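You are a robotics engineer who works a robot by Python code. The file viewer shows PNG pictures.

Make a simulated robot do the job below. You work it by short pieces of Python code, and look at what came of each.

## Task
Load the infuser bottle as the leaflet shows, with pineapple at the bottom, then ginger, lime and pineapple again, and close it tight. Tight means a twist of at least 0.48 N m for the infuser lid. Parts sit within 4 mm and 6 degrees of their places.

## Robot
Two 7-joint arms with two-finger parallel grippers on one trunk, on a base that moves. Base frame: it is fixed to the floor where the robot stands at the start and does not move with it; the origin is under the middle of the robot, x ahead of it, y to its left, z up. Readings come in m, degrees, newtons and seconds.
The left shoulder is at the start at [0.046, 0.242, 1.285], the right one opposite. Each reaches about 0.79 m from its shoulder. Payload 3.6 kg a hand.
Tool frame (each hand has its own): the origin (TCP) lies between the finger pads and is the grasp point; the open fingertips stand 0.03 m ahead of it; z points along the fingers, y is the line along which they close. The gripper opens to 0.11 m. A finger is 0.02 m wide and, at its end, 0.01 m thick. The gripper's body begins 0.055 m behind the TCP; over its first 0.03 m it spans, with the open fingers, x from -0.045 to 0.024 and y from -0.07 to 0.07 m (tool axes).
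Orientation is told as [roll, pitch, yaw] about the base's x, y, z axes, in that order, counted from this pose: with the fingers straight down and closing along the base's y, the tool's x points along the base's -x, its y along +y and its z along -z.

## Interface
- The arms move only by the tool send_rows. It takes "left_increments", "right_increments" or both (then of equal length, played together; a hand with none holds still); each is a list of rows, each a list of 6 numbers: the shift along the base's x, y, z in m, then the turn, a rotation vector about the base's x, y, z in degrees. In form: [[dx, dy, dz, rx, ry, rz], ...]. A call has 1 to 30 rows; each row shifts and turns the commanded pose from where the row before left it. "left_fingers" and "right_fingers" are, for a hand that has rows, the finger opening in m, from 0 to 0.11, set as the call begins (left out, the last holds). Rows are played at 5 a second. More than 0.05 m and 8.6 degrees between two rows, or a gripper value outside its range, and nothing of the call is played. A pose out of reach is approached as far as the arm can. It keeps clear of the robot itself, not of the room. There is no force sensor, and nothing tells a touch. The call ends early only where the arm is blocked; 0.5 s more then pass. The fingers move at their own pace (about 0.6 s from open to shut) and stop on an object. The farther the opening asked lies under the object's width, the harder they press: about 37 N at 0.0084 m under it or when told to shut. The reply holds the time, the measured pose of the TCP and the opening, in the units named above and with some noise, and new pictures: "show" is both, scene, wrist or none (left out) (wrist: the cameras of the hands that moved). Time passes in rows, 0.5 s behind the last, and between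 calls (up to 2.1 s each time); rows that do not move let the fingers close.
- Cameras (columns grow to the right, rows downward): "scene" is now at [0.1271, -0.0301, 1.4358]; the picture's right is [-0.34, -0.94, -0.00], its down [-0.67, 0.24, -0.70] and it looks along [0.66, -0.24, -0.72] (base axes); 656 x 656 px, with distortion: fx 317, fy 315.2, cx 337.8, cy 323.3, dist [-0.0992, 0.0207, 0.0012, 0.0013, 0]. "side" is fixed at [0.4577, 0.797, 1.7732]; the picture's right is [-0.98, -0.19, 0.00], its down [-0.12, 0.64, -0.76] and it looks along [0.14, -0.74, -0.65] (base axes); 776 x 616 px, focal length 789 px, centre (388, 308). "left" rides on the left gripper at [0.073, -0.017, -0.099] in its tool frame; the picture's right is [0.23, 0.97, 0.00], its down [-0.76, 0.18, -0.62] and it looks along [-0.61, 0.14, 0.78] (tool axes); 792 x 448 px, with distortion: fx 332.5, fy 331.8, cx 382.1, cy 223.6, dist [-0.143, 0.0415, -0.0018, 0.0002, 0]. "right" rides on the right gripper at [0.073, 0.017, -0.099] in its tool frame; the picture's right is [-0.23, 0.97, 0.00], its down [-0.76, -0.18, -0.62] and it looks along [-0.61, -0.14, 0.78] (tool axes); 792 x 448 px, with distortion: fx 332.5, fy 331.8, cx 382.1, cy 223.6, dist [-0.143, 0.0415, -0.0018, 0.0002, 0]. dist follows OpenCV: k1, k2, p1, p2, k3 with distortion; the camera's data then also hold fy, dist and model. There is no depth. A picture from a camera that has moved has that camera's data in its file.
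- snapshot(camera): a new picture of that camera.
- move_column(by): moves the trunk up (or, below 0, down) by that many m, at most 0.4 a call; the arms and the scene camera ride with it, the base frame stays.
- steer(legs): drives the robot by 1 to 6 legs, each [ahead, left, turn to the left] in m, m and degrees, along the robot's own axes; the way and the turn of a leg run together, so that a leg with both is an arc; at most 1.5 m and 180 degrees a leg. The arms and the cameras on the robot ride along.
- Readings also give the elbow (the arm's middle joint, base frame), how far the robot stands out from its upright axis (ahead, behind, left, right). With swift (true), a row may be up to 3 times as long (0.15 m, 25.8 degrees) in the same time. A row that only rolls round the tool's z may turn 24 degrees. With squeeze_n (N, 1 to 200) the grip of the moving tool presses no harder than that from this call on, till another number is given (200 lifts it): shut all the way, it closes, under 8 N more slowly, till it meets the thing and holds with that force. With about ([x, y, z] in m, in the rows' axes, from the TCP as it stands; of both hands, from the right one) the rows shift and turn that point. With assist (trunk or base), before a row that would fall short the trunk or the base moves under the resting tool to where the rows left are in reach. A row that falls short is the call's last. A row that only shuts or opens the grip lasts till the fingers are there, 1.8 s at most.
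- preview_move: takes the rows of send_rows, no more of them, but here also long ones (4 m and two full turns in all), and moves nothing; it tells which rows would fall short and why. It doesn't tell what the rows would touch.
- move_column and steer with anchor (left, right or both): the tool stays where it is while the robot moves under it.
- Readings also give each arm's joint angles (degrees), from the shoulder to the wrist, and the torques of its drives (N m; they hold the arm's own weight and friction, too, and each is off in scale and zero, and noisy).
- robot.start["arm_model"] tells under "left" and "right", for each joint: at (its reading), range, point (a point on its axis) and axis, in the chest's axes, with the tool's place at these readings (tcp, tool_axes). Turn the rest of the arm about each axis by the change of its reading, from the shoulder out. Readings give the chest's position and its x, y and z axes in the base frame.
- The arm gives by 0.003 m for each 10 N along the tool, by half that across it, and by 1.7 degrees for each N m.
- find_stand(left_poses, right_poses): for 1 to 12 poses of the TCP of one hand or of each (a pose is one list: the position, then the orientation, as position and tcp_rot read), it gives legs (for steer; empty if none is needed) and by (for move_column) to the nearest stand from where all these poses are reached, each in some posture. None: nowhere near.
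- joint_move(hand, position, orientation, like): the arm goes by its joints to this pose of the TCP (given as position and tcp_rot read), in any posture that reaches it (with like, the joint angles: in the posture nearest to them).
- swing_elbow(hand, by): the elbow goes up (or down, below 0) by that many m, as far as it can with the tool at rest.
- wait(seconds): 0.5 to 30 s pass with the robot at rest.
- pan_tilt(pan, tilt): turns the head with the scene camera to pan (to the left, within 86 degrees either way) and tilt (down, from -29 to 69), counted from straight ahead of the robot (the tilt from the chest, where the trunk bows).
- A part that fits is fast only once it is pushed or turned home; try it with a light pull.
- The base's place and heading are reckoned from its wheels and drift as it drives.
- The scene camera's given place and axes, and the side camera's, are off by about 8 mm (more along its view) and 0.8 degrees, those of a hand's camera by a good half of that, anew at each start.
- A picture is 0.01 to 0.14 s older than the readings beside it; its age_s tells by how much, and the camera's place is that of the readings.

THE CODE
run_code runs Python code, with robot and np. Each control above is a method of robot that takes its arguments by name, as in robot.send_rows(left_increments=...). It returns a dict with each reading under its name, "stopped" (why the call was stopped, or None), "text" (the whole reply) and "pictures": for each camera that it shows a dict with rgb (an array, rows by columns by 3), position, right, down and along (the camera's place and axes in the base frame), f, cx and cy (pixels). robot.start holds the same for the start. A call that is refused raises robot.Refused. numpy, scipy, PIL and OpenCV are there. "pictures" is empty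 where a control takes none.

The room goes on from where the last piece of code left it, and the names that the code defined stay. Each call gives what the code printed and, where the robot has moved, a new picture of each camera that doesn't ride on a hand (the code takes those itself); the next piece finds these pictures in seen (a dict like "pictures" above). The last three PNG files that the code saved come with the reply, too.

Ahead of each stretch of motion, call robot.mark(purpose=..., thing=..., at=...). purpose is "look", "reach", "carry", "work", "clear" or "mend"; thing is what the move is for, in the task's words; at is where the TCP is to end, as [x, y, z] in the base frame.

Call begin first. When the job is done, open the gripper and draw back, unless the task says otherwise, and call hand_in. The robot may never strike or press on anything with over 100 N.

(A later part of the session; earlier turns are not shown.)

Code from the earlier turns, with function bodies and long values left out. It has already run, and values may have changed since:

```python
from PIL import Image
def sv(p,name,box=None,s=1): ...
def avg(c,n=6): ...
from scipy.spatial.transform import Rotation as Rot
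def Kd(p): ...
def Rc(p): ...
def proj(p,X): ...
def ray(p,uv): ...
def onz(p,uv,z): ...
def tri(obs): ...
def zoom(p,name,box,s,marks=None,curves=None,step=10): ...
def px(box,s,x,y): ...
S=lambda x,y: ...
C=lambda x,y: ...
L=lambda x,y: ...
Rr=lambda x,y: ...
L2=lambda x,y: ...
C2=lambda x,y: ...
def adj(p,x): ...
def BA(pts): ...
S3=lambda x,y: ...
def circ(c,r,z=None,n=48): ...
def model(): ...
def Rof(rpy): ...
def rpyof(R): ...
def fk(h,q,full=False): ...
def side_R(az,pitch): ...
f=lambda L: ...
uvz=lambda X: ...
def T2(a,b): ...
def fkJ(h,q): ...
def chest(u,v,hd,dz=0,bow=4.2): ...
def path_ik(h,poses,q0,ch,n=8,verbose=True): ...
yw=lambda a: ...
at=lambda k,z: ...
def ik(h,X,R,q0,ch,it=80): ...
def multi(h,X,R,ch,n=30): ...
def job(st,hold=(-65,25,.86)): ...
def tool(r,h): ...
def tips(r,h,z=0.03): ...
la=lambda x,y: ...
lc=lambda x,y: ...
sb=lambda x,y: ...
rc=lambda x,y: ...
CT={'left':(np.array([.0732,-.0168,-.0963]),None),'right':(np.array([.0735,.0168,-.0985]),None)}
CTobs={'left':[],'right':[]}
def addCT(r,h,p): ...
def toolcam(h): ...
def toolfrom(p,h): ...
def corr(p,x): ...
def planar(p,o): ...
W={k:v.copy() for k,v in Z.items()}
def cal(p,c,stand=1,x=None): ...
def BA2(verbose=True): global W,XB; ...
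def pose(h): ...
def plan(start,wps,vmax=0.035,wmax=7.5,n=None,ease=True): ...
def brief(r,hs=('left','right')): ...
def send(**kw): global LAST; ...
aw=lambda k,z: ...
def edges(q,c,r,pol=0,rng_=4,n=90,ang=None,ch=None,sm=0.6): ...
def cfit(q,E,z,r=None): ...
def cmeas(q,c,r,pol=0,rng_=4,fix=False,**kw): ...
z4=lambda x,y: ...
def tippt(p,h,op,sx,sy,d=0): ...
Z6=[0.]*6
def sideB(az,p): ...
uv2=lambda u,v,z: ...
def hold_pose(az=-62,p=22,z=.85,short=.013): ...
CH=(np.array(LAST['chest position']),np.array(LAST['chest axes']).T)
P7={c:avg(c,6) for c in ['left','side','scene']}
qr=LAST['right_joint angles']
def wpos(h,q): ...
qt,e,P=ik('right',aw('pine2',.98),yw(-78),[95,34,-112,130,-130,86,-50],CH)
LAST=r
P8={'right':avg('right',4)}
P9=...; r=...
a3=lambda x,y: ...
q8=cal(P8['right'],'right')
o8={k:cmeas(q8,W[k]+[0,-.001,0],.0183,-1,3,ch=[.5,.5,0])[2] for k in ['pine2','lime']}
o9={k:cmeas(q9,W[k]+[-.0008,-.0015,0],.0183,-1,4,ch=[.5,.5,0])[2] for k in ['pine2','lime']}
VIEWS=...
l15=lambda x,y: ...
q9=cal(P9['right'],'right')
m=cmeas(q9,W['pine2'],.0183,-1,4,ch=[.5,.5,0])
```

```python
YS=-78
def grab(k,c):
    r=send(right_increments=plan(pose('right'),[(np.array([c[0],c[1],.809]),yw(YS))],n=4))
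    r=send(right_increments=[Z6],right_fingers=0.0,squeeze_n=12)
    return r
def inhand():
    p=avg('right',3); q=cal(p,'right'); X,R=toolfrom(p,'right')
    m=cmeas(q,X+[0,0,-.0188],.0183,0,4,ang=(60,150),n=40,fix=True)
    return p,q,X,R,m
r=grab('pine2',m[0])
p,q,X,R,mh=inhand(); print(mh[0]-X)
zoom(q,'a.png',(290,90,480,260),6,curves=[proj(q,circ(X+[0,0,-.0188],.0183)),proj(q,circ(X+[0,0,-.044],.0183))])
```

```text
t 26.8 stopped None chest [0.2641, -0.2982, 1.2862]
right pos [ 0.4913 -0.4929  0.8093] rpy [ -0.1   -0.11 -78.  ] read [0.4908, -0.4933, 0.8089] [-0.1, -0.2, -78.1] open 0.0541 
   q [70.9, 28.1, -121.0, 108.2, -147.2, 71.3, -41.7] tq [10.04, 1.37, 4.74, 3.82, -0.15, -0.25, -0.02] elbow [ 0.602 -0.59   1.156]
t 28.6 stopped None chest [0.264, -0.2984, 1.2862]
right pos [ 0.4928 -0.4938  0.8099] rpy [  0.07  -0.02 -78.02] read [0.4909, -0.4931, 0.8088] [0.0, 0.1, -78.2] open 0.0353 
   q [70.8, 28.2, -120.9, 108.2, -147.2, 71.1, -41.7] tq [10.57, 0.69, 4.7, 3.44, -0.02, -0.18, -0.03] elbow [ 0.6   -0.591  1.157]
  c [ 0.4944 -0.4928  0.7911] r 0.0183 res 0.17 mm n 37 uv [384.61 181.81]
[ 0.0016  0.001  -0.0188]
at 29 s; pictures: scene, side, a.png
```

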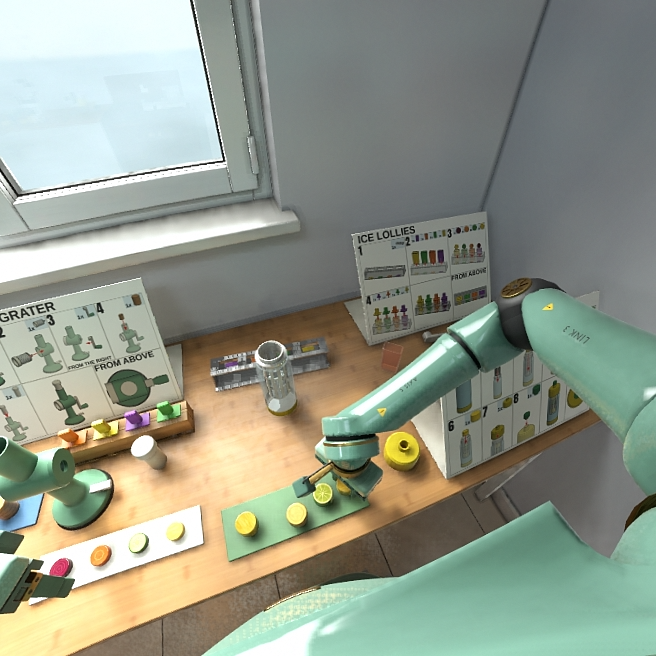

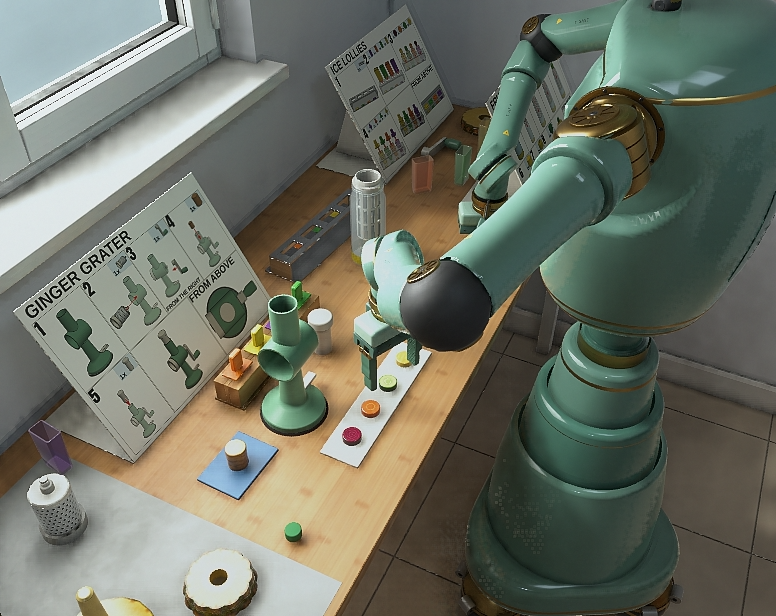

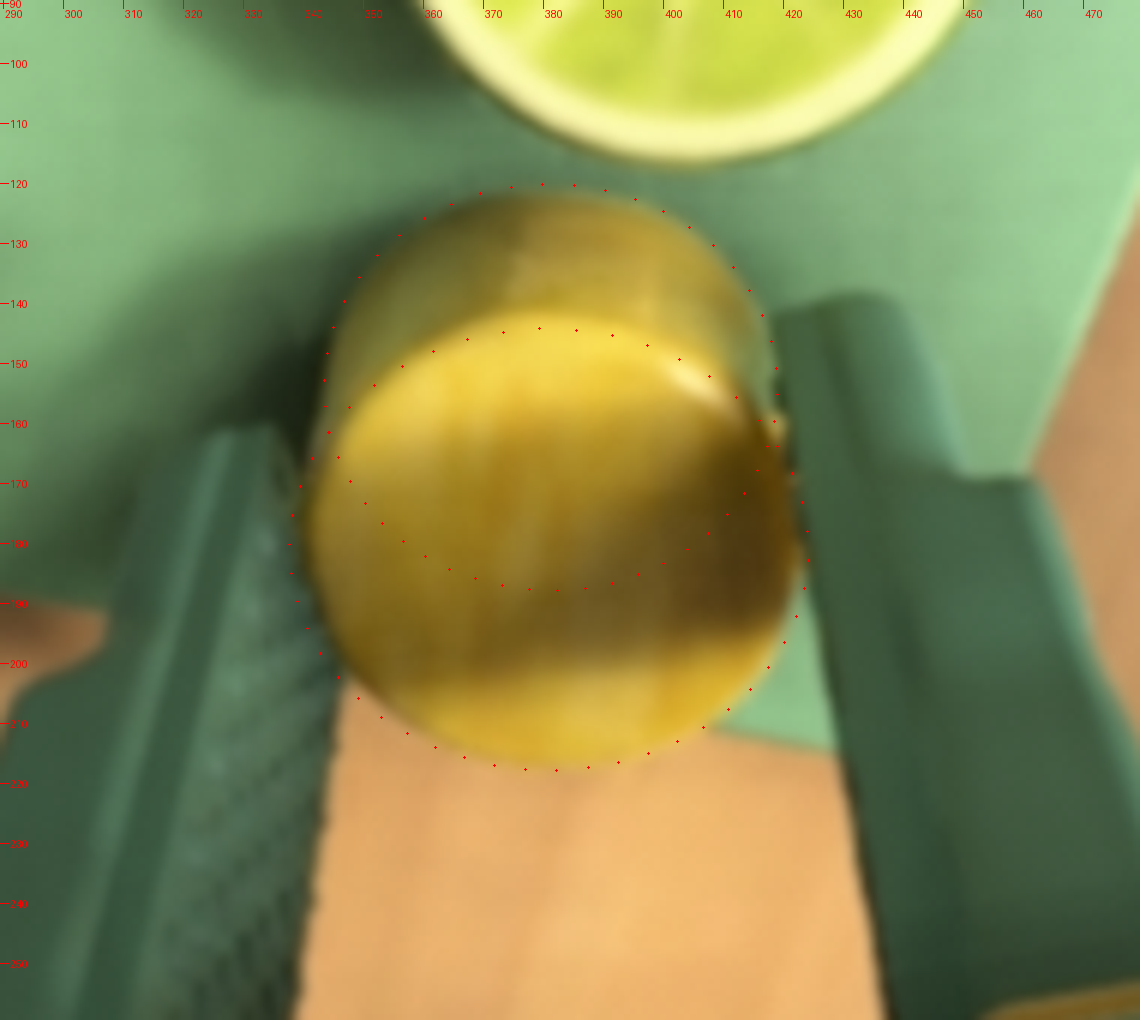

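```python
def pose2(h):
    X,R=pose(h); X2,R2_=tool(LAST,h); return .35*X+.65*X2,Rot.from_matrix([R,R2_]).mean().as_matrix()
def carry(thing,tgt):
    X,R=pose2('right'); robot.mark(purpose='carry',thing=thing,at=[float(tgt[0]),float(tgt[1]),.989])
    mid=X+(tgt-X)*.5; mid[2]=1.005
    return send(right_increments=plan((X,R),[(X+[0,0,.045],None),(mid,None),(np.array([tgt[0],tgt[1],1.014]),yw(YS))],vmax=.04))
def lookmouth(nm='a.png'):
    p=avg('right',4); q=cal(p,'right'); X,R=toolfrom(p,'right')
    mm=cmeas(q,W['mouth'],.0248,-1,5,ang=(20,190),n=70)
    mi=cmeas(q,mm[0],.0222,1,2.5,ang=(30,180),n=70)
    ms=cmeas(q,X+[0,0,-.0188],.018,0,4,ang=(225,335),n=40,fix=True)
    print('mouth-tcp',(mm[0]-X),(mi[0]-X),'slice-tcp',ms[0]-X)
    zoom(q,nm,(290,60,480,240),6,curves=[proj(q,circ(ms[0],.018)),proj(q,circ(ms[0],.018,X[2]-.044)),proj(q,circ(mm[0],mm[1])),proj(q,circ(mi[0],mi[1]))])
    return p,X,mm,mi,ms
r=carry('pineapple',W['mouth'])
p,X,mm,mi,ms=lookmouth(); P10={'right':p,'side':avg('side',4),'scene':avg('scene',4)}
X2,_=pose2('right'); cs=[circ(W['mouth'],.0222),circ(X2,.018,X2[2]-.044),circ(X2,.018,X2[2]-.019)]
q=cal(P10['side'],'side'); zoom(q,'b.png',(335,125,405,205),12,curves=[proj(q,c) for c in cs])
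q=cal(P10['scene'],'scene'); zoom(q,'c.png',(230,300,310,380),10,curves=[proj(q,c) for c in cs])
```

```text
t 31.4 stopped None chest [0.2643, -0.2983, 1.2862]
right pos [ 0.7308 -0.487   1.0145] rpy [ -0.27   0.16 -78.01] read [0.7312, -0.4874, 1.0139] [-0.3, 0.3, -78.0] open 0.0352 
   q [94.7, 10.6, -106.9, 69.8, -109.4, 88.7, -86.1] tq [16.19, 1.52, 6.43, -0.09, -0.12, -0.19, 0.01] elbow [ 0.661 -0.497  1.278]
  c [ 0.7289 -0.4879  0.9565] r 0.0253 res 0.04 mm n 42 uv [378.51 145.56]
  c [ 0.7286 -0.4882  0.9565] r 0.0233 res 0.07 mm n 68 uv [378.06 146.05]
  c [ 0.7313 -0.4872  0.9957] r 0.0180 res 0.08 mm n 40 uv [382.47 184.19]
mouth-tcp [-0.0019 -0.0009 -0.058 ] [-0.0022 -0.0012 -0.058 ] slice-tcp [ 0.0005 -0.0001 -0.0188]
at 31 s; pictures: scene, side, a.png, b.png, c.png
```

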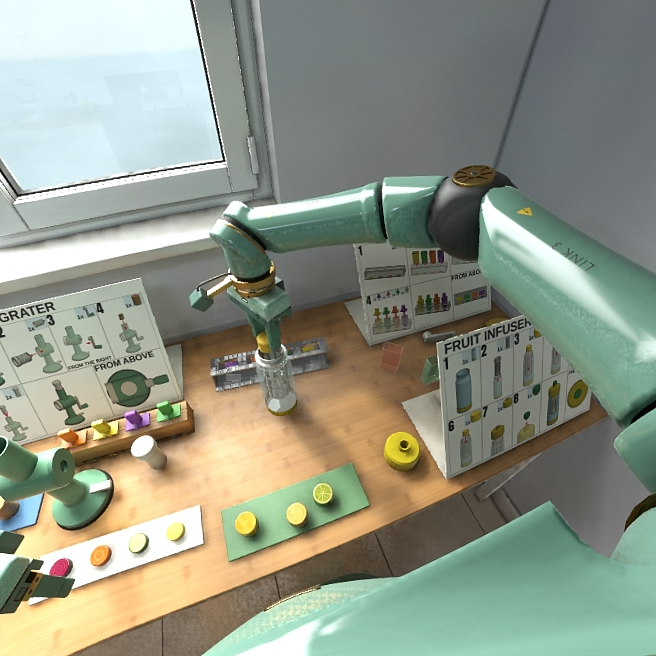

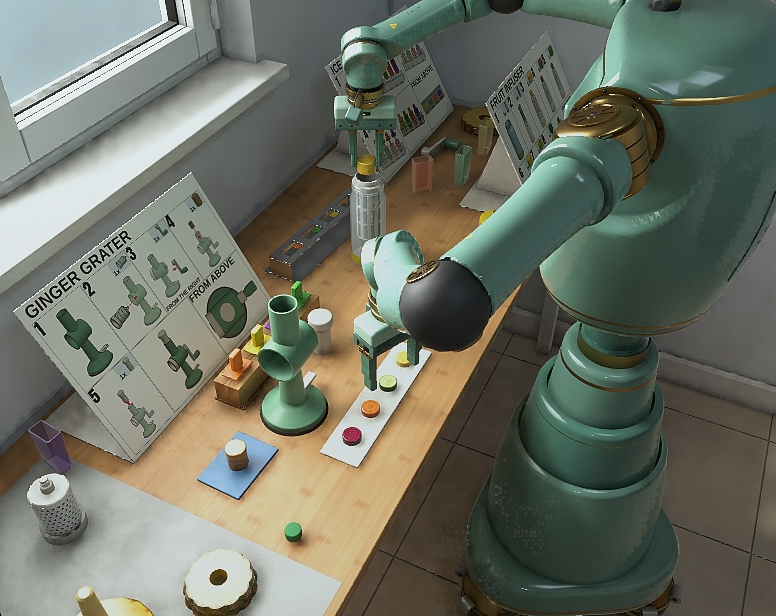

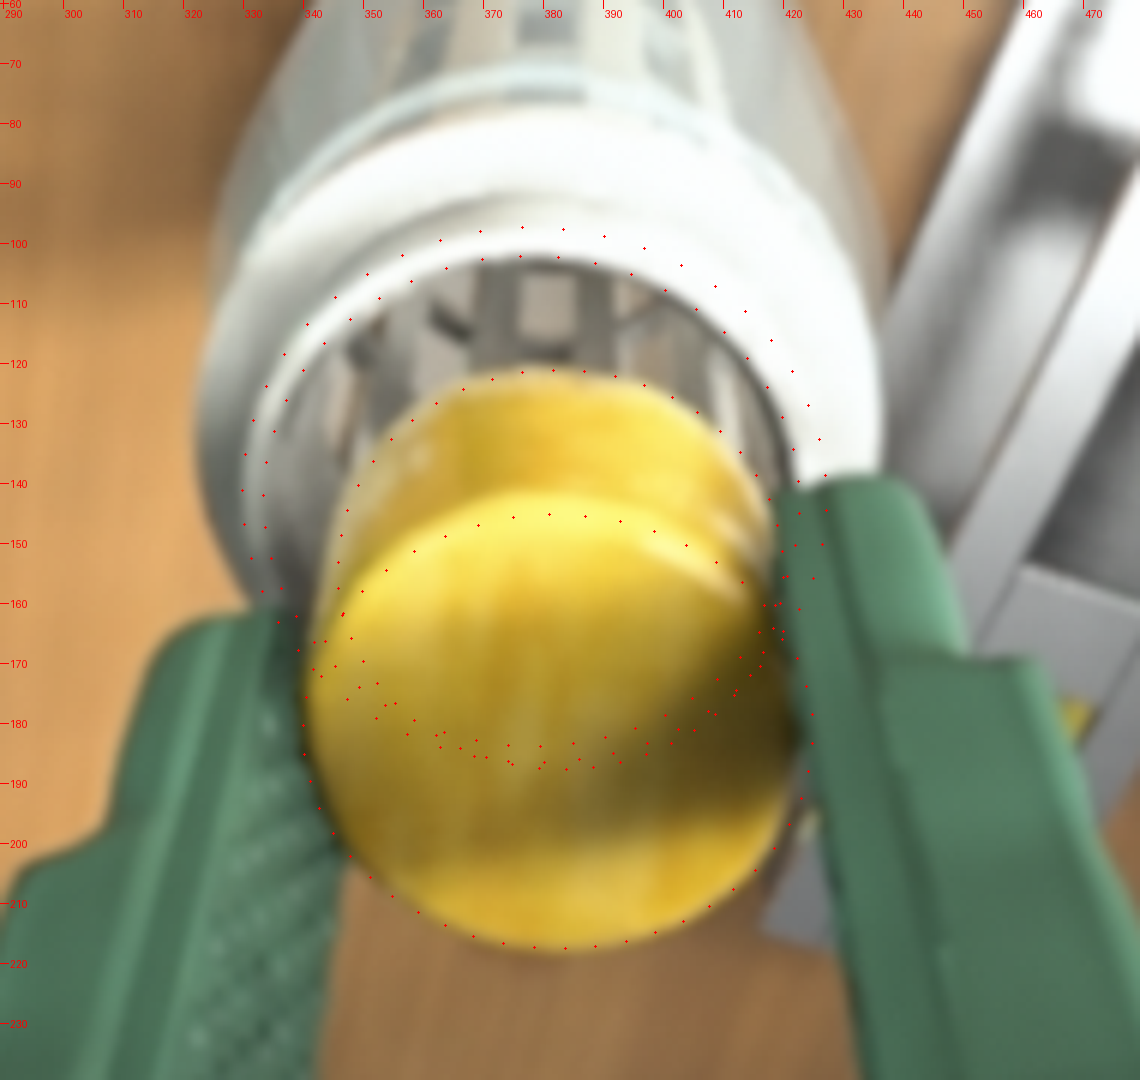

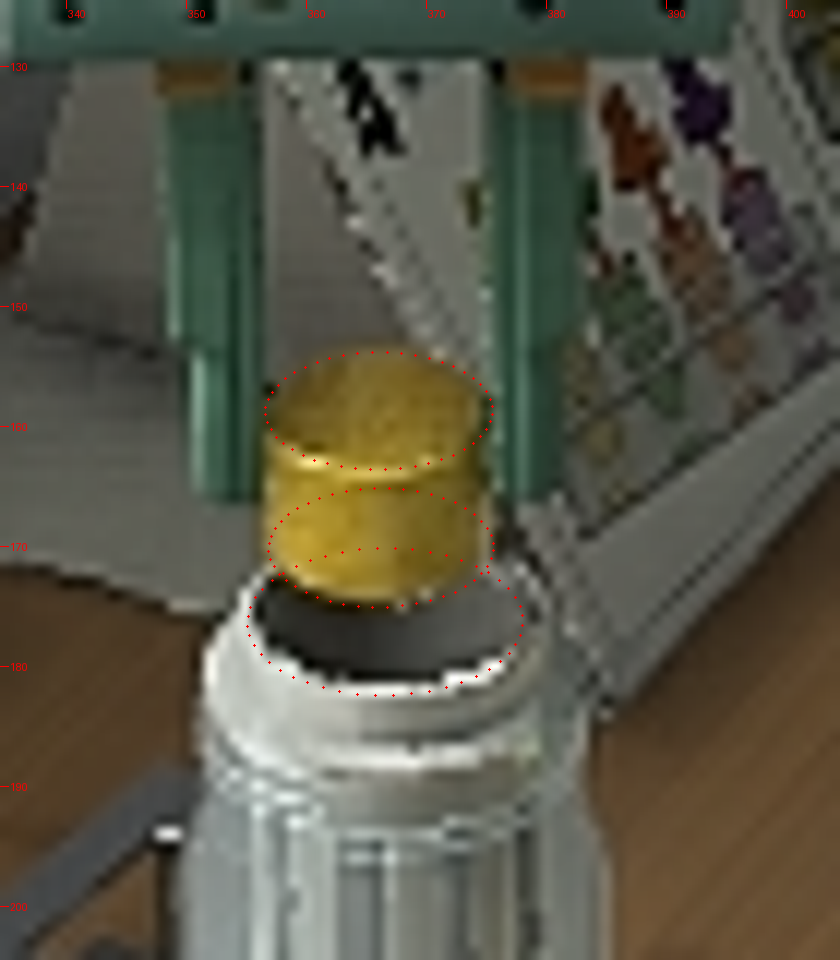

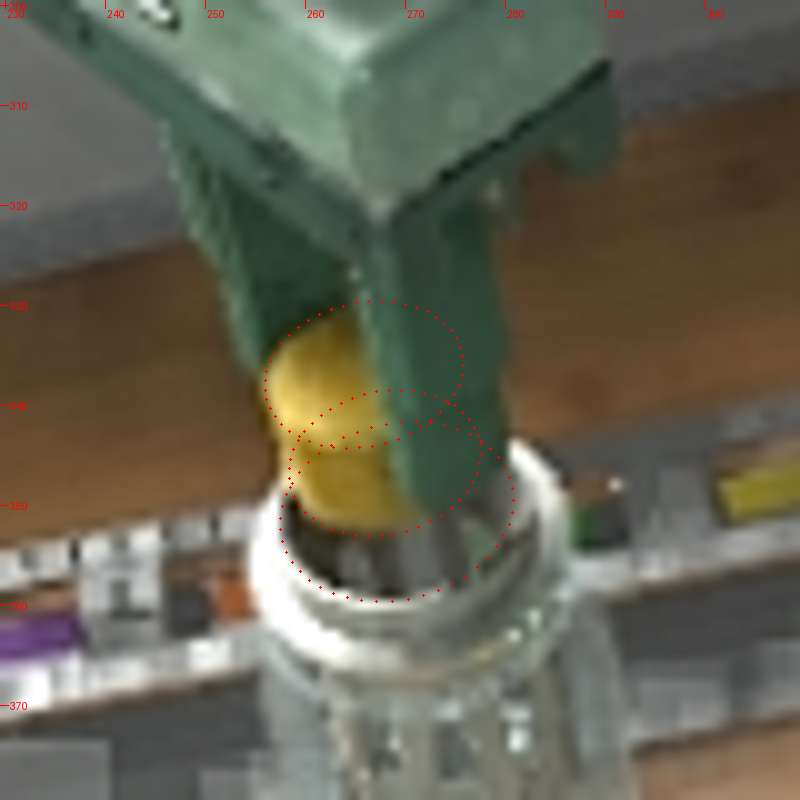

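```python
def drop(dx,dy,dz,thing,nxt):
    r=send(right_increments=[[dx*.8,dy*.8,dz*.25,0,0,0],[dx*.2,dy*.2,dz*.35,0,0,0],[0,0,dz*.27,0,0,0],[0,0,dz*.13,0,0,0]])
    pa=avg('right',2); Xr=pose2('right')[0]
    robot.mark(purpose='clear',thing=thing,at=[float(v) for v in Xr])
    r=send(right_increments=[Z6],right_fingers=0.054)
    pb=avg('right',3); ps=avg('side',4); pc=avg('scene',4)
    Image.fromarray(np.hstack([pa['rgb'][40:260,290:480],pb['rgb'][40:260,290:480]])).resize((1520,880),Image.BICUBIC).save('a.png')
    A=Image.fromarray(ps['rgb'][150:270,335:405]).resize((560,960),Image.BICUBIC); Bc=Image.fromarray(pc['rgb'][310:430,240:310]).resize((560,960),Image.BICUBIC)
    Image.fromarray(np.hstack([np.array(A),np.array(Bc)])).save('b.png')
    return Xr,pb
Xrel,pb=drop(-.0022,-.0006,-.024,'pineapple','ginger'); print(Xrel)
q=cal(pb,'right'); m=cmeas(q,[.729,-.4878,.9575],.0225,1,4); print(m[0]-toolfrom(pb,'right')[0])
```

```text
t 32.7 stopped None chest [0.2642, -0.2982, 1.2862]
right pos [ 0.7272 -0.4894  0.9911] rpy [ -0.01   0.05 -78.03] read [0.729, -0.4881, 0.9887] [-0.1, 0.1, -78.1] open 0.0352 
   q [92.1, 10.6, -107.6, 69.5, -110.5, 86.1, -84.8] tq [16.31, 1.28, 6.44, 0.41, -0.06, -0.13, 0.02] elbow [ 0.659 -0.494  1.263]
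t 33.3 stopped None chest [0.2642, -0.2983, 1.2862]
right pos [ 0.7268 -0.4897  0.9912] rpy [ -0.02   0.05 -78.03] read [0.7285, -0.4884, 0.9888] [-0.1, 0.1, -78.1] open 0.0541 
   q [92.2, 10.7, -107.6, 69.7, -110.5, 86.1, -84.7] tq [15.69, 1.11, 6.22, 0.3, -0.03, -0.2, -0.03] elbow [ 0.658 -0.498  1.266]
[ 0.7284 -0.4886  0.9895]
  c [ 0.7293 -0.4883  0.9575] r 0.0222 res 0.29 mm n 64 uv [386.73 163.87]
[ 0.0025  0.0014 -0.0337]
at 34 s; pictures: scene, side, a.png, b.png
```

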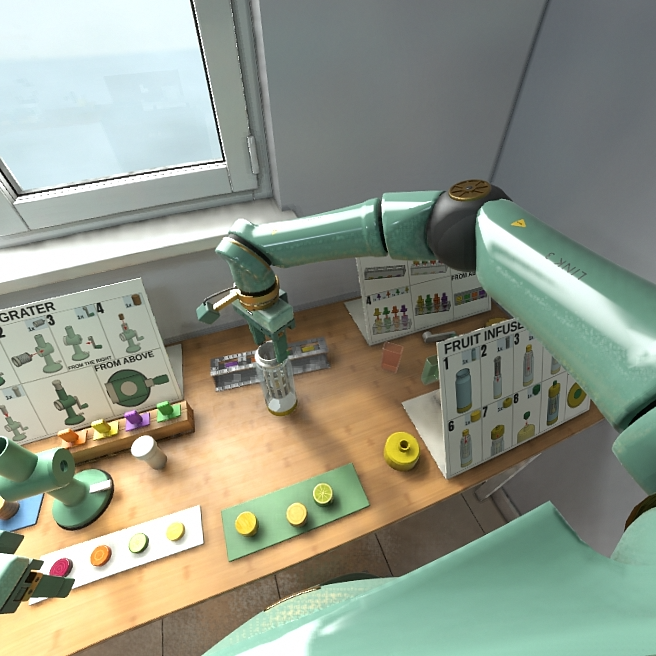

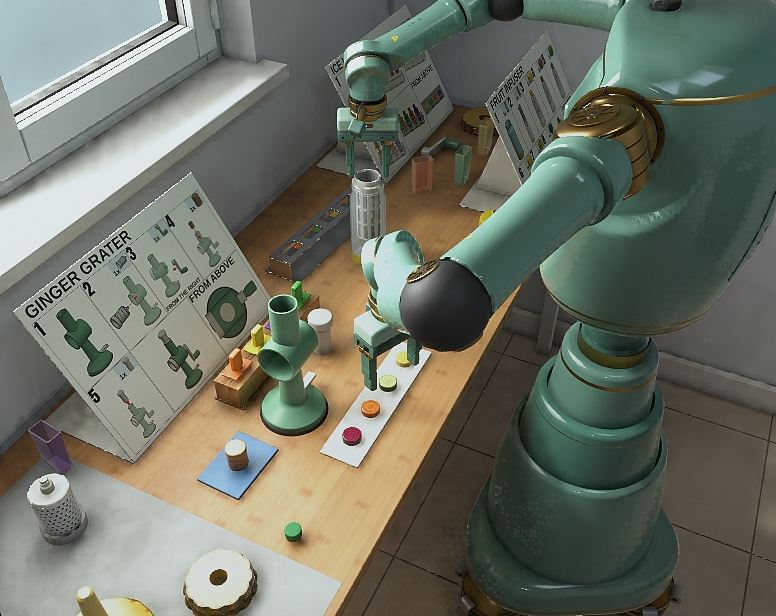

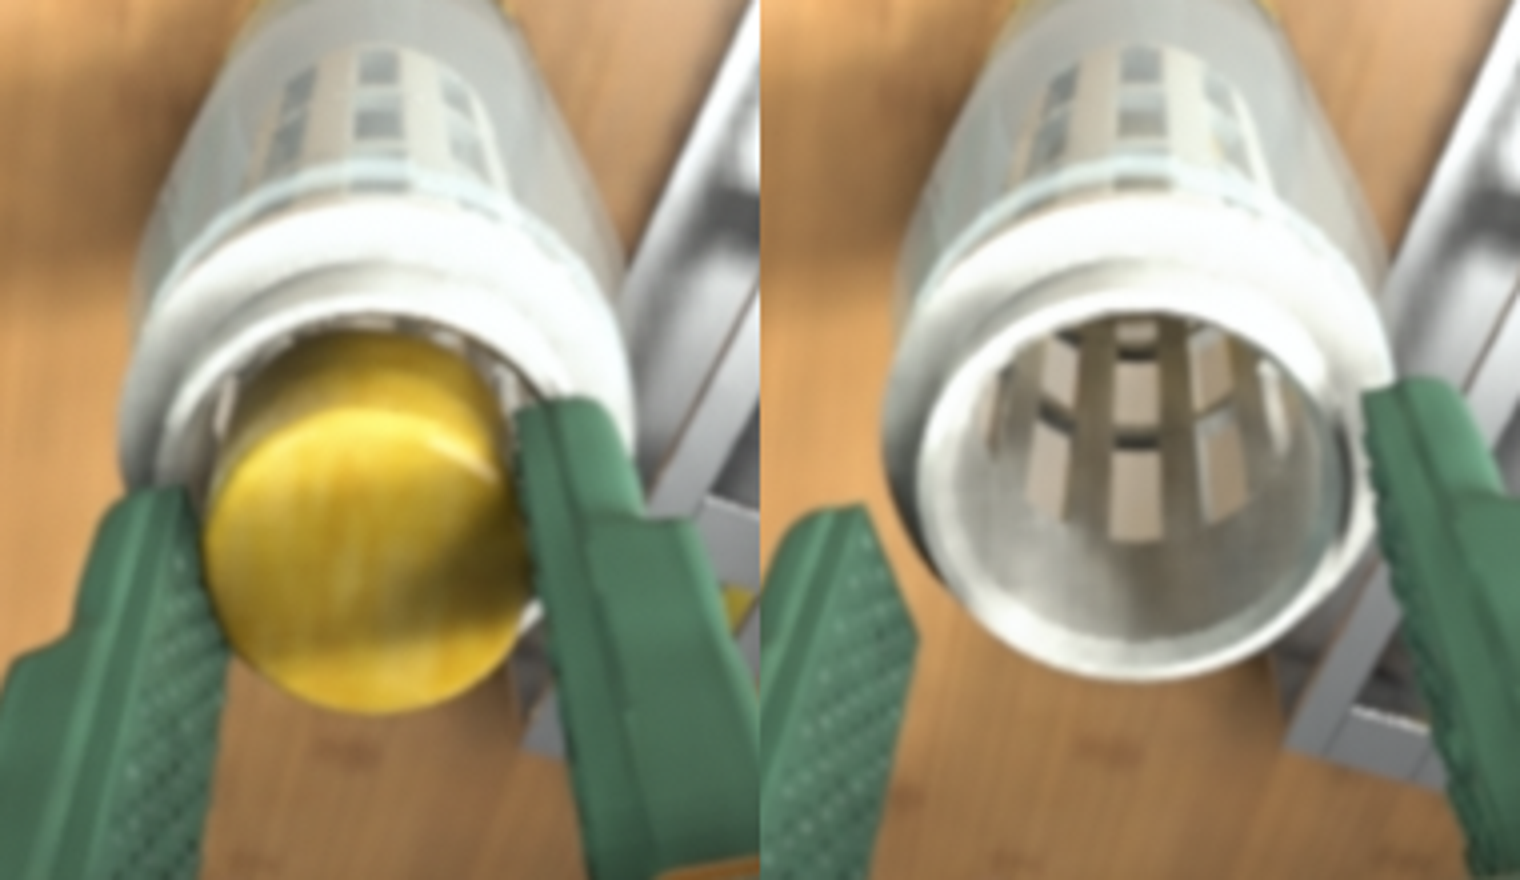

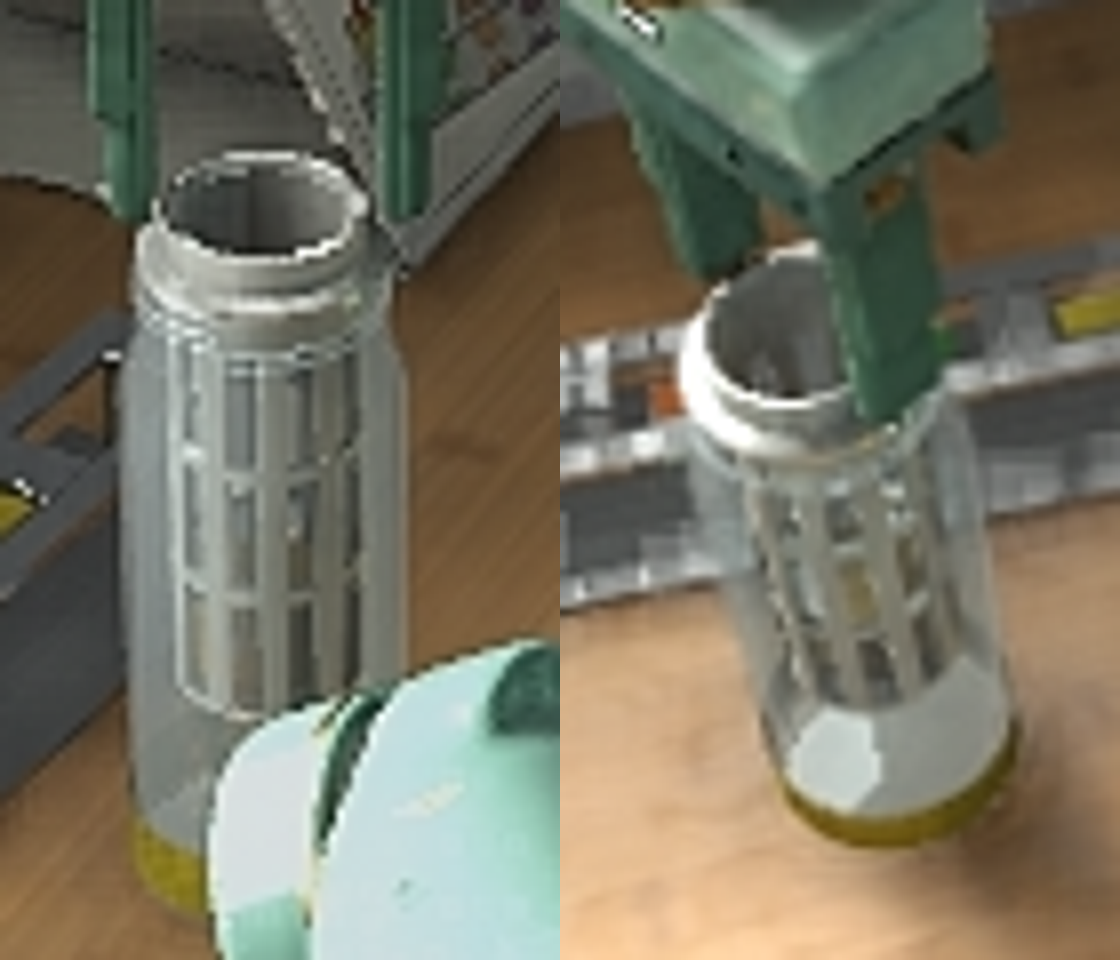

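```python
W['mouth']=np.array([.7300,-.4875,.9575])
def stack(n,nm='a.png'):
    ims=[]
    for c,box,s in [('side',(345,160,391,250),11),('scene',(250,332,304,422),11)]:
        p=avg(c,16); q=cal(p,c); a=p['rgb'].astype(float); g=a.mean(2,keepdims=True)
        b=np.clip(g+(a-g)*4,0,255).astype(np.uint8); q['rgb']=b
        zs=[.8245+.025*i for i in range(n+1)]
        zoom(q,'t.png',box,s,curves=[proj(q,circ(W['mouth'],.018,z,24)) for z in zs]); ims.append(np.array(Image.open('t.png')))
    import os; os.remove('t.png')
    Image.fromarray(np.hstack(ims)).save(nm)
stack(1)
```

```text
at 34 s; pictures: a.png
```

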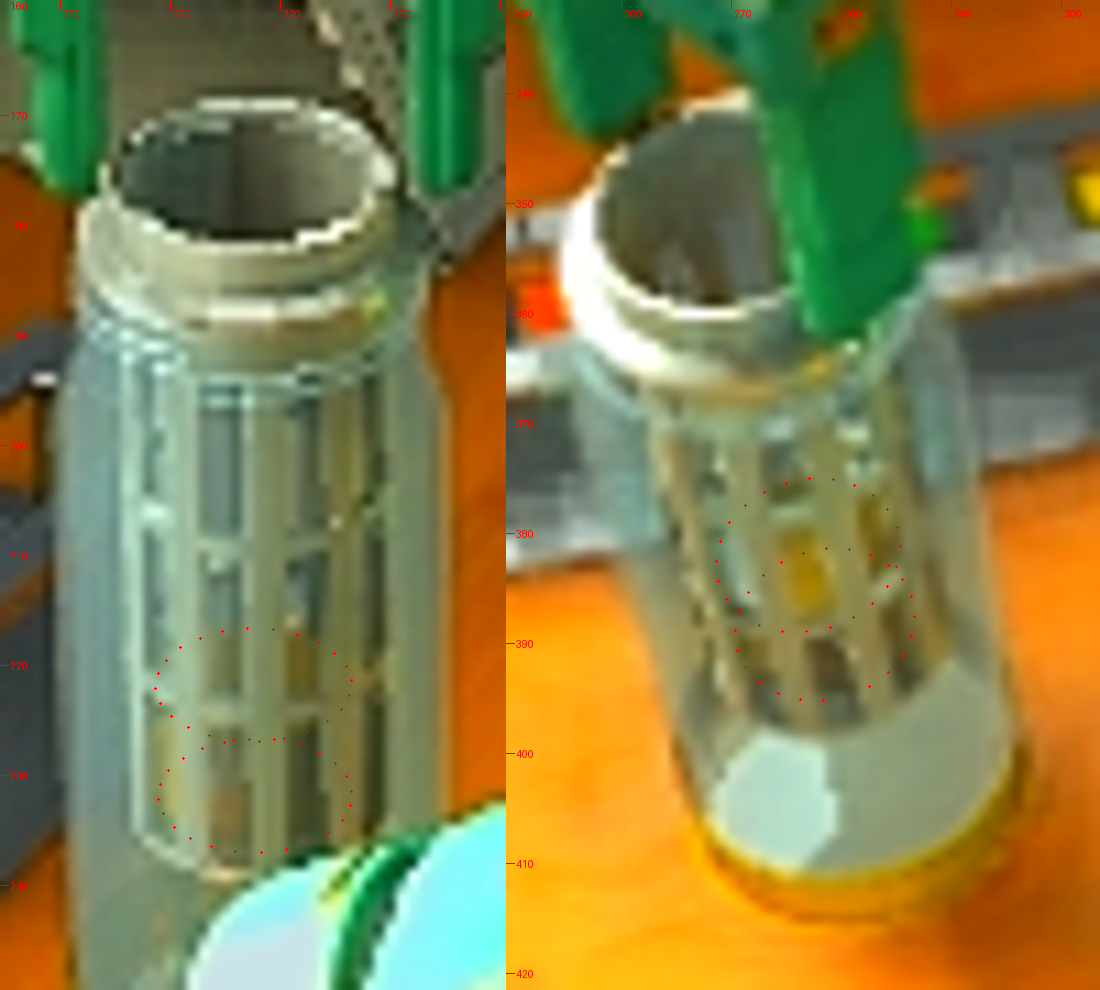

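```python
def fetch(k,thing,c=None):
    c=W[k] if c is None else c
    X,R=pose2('right'); T=np.array([c[0],c[1],.809]); robot.mark(purpose='reach',thing=thing,at=[float(v) for v in T])
    mid=X+(T-X)*.5; mid[2]=.985
    r=send(right_increments=plan((X,R),[(X+[0,0,.014],None),(mid,None),(T+[0,0,.055],yw(YS)),(T,None)],vmax=.04))
    p=avg('right',2); q=cal(p,'right'); Xc,_=toolfrom(p,'right')
    m=cmeas(q,Xc+[0,0,-.019],.018,0,5,ang=(225,335),n=40,fix=True); print('offset',m[0]-Xc)
    return r,p,m[0]-Xc
r,p,off=fetch('ginger','ginger')
sv(p,'a.png',(250,60,510,260),4)
if r['stopped'] is None and np.linalg.norm(off[:2])<.004:
    r=send(right_increments=[Z6],right_fingers=0.0,squeeze_n=12)
    if .032<r['right_opening']<.039:
        r=carry('ginger',W['mouth']); p,X,mm,mi,ms=lookmouth('b.png')
```

```text
t 36.4 stopped None chest [0.2641, -0.2982, 1.2859]
right pos [ 0.5022 -0.3876  0.8101] rpy [ -0.02   0.01 -77.99] read [0.5015, -0.3884, 0.8092] [-0.1, 0.1, -78.1] open 0.0541 
   q [70.2, 9.2, -121.1, 100.3, -144.0, 74.7, -33.3] tq [10.21, -0.51, 5.51, 3.03, -0.09, -0.22, -0.01] elbow [ 0.623 -0.493  1.143]
  c [ 0.5016 -0.3869  0.7911] r 0.0180 res 0.08 mm n 40 uv [379.6  182.32]
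offset [-0.0006  0.0007 -0.019 ]
t 38.4 stopped None chest [0.2641, -0.2982, 1.2859]
right pos [ 0.5016 -0.3892  0.8105] rpy [ -0.24   0.04 -78.05] read [0.5019, -0.388, 0.8107] [-0.2, 0.0, -78.1] open 0.0364 
   q [70.3, 9.2, -121.1, 100.1, -143.7, 74.6, -33.5] tq [10.34, -1.2, 5.57, 2.99, -0.07, -0.19, -0.04] elbow [ 0.625 -0.491  1.143]
t 41.4 stopped None chest [0.2641, -0.2984, 1.2859]
right pos [ 0.7288 -0.4883  1.0145] rpy [  0.15   0.19 -77.97] read [0.729, -0.4862, 1.012] [0.2, 0.1, -78.1] open 0.0364 
   q [95.5, 11.0, -108.2, 71.4, -108.2, 87.0, -84.6] tq [16.89, 0.0, 6.33, -0.43, -0.11, -0.08, 0.05] elbow [ 0.658 -0.502  1.278]
  c [ 0.7299 -0.4892  0.9575] r 0.0251 res 0.05 mm n 36 uv [383.67 146.25]
  c [ 0.7298 -0.4898  0.9575] r 0.0233 res 0.07 mm n 70 uv [383.47 147.33]
  c [ 0.7289 -0.487   0.9957] r 0.0180 res 0.11 mm n 40 uv [381.15 181.32]
mouth-tcp [ 0.0012 -0.0008 -0.057 ] [ 0.001  -0.0014 -0.057 ] slice-tcp [ 0.0001  0.0013 -0.0188]
at 41 s; pictures: scene, side, a.png, b.png
```

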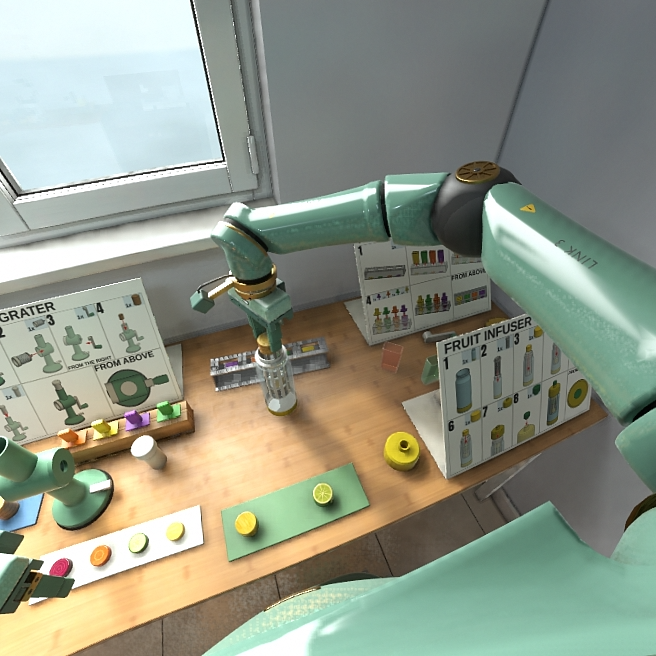

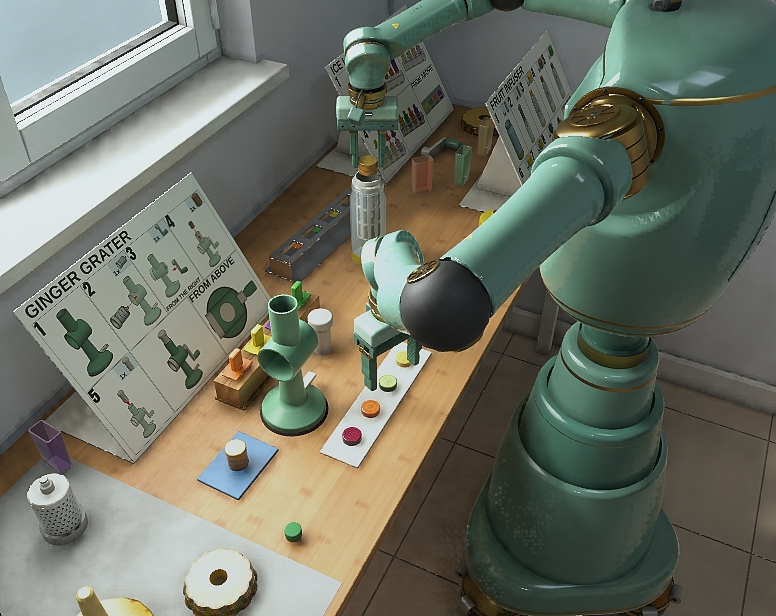

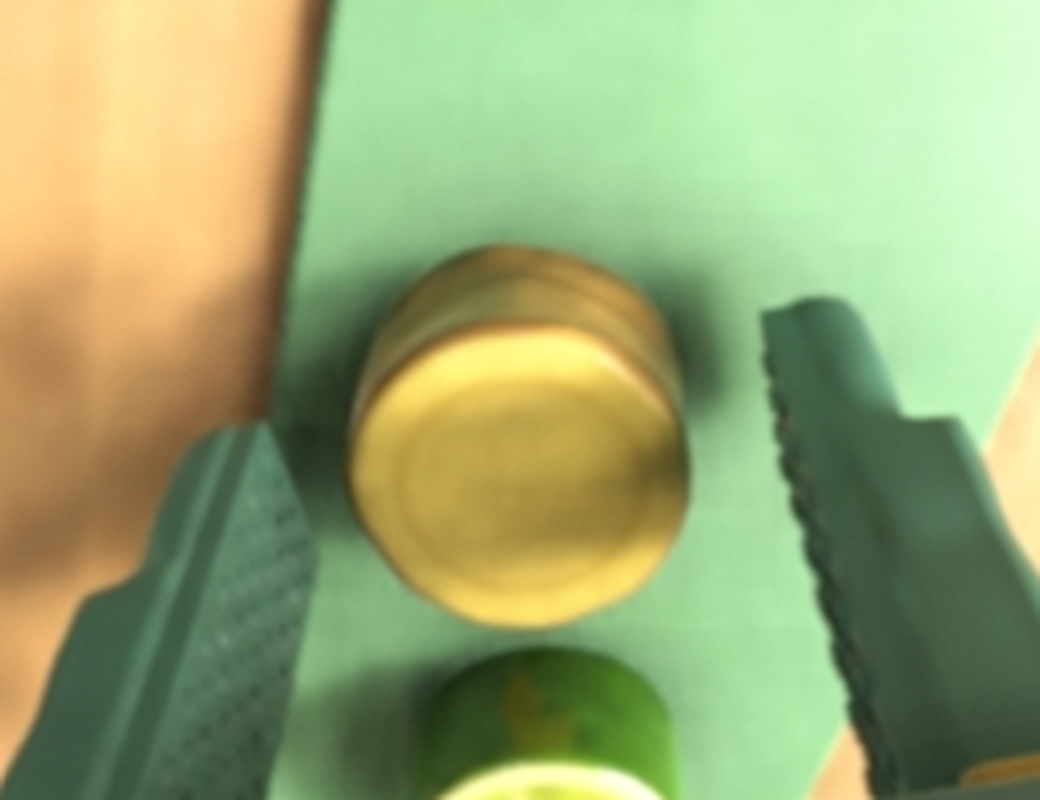

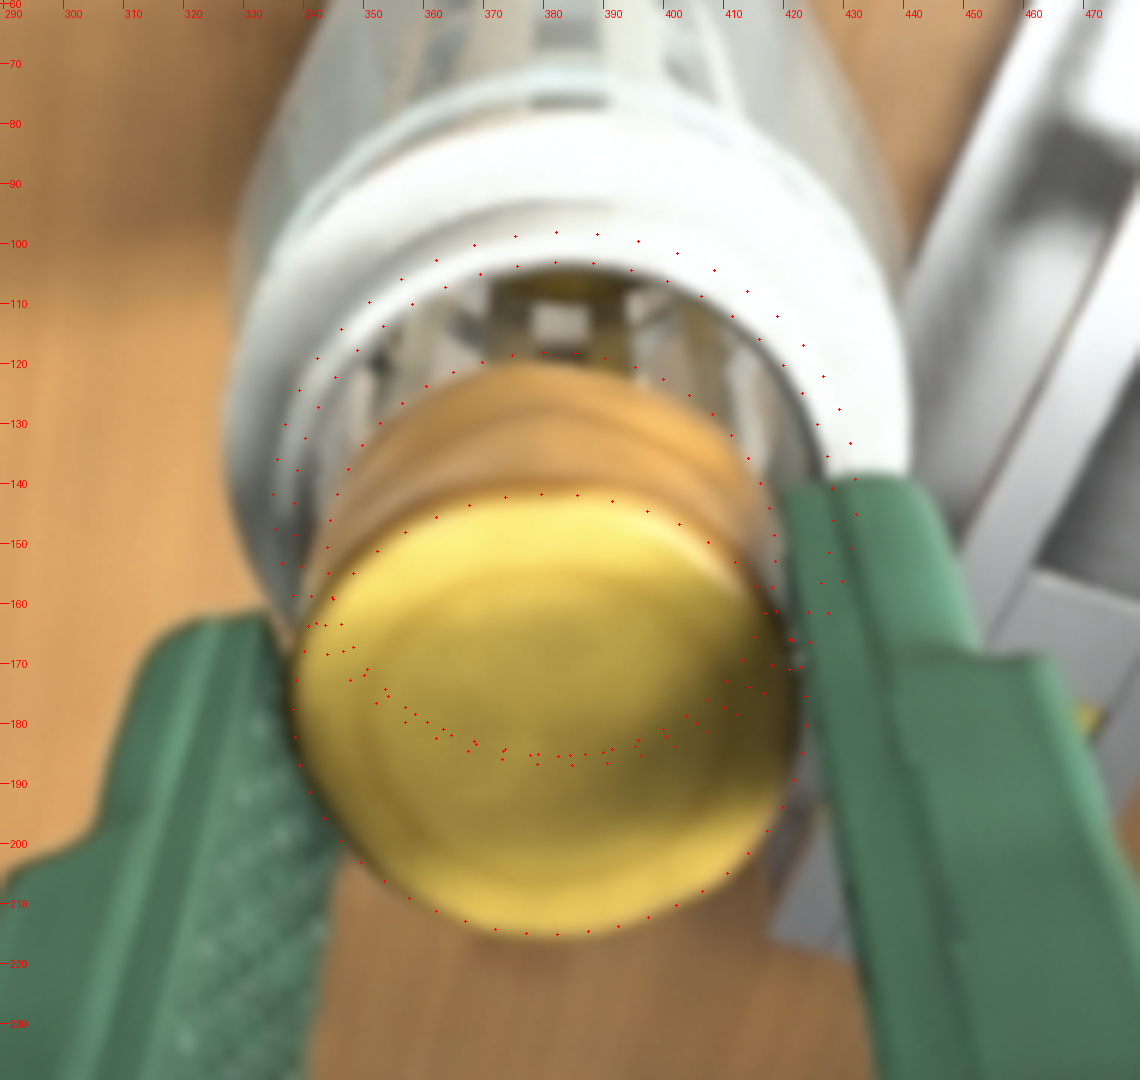

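```python
Xrel,pb=drop(.0009,-.0012,-.023,'ginger','lime'); print(Xrel); stack(2,'c.png')
```

```text
t 42.6 stopped None chest [0.2642, -0.2983, 1.2859]
right pos [ 0.7304 -0.4881  0.9898] rpy [  0.19  -0.17 -78.02] read [0.7297, -0.4878, 0.9898] [0.2, -0.2, -78.0] open 0.0364 
   q [92.9, 10.1, -109.0, 69.3, -109.0, 84.9, -84.3] tq [16.44, 0.56, 6.07, 0.22, -0.02, -0.09, 0.07] elbow [ 0.66  -0.495  1.268]
t 43.6 stopped None chest [0.2643, -0.2983, 1.2859]
right pos [ 0.7309 -0.488   0.9903] rpy [  0.18  -0.17 -78.01] read [0.7301, -0.4876, 0.9903] [0.2, -0.2, -78.0] open 0.0538 
   q [93.0, 10.0, -109.0, 69.1, -109.0, 85.0, -84.4] tq [16.39, 1.11, 6.21, 0.16, -0.05, -0.15, 0.02] elbow [ 0.66  -0.493  1.268]
[ 0.7299 -0.4879  0.9898]
at 44 s; pictures: scene, side, a.png, b.png, c.png
```

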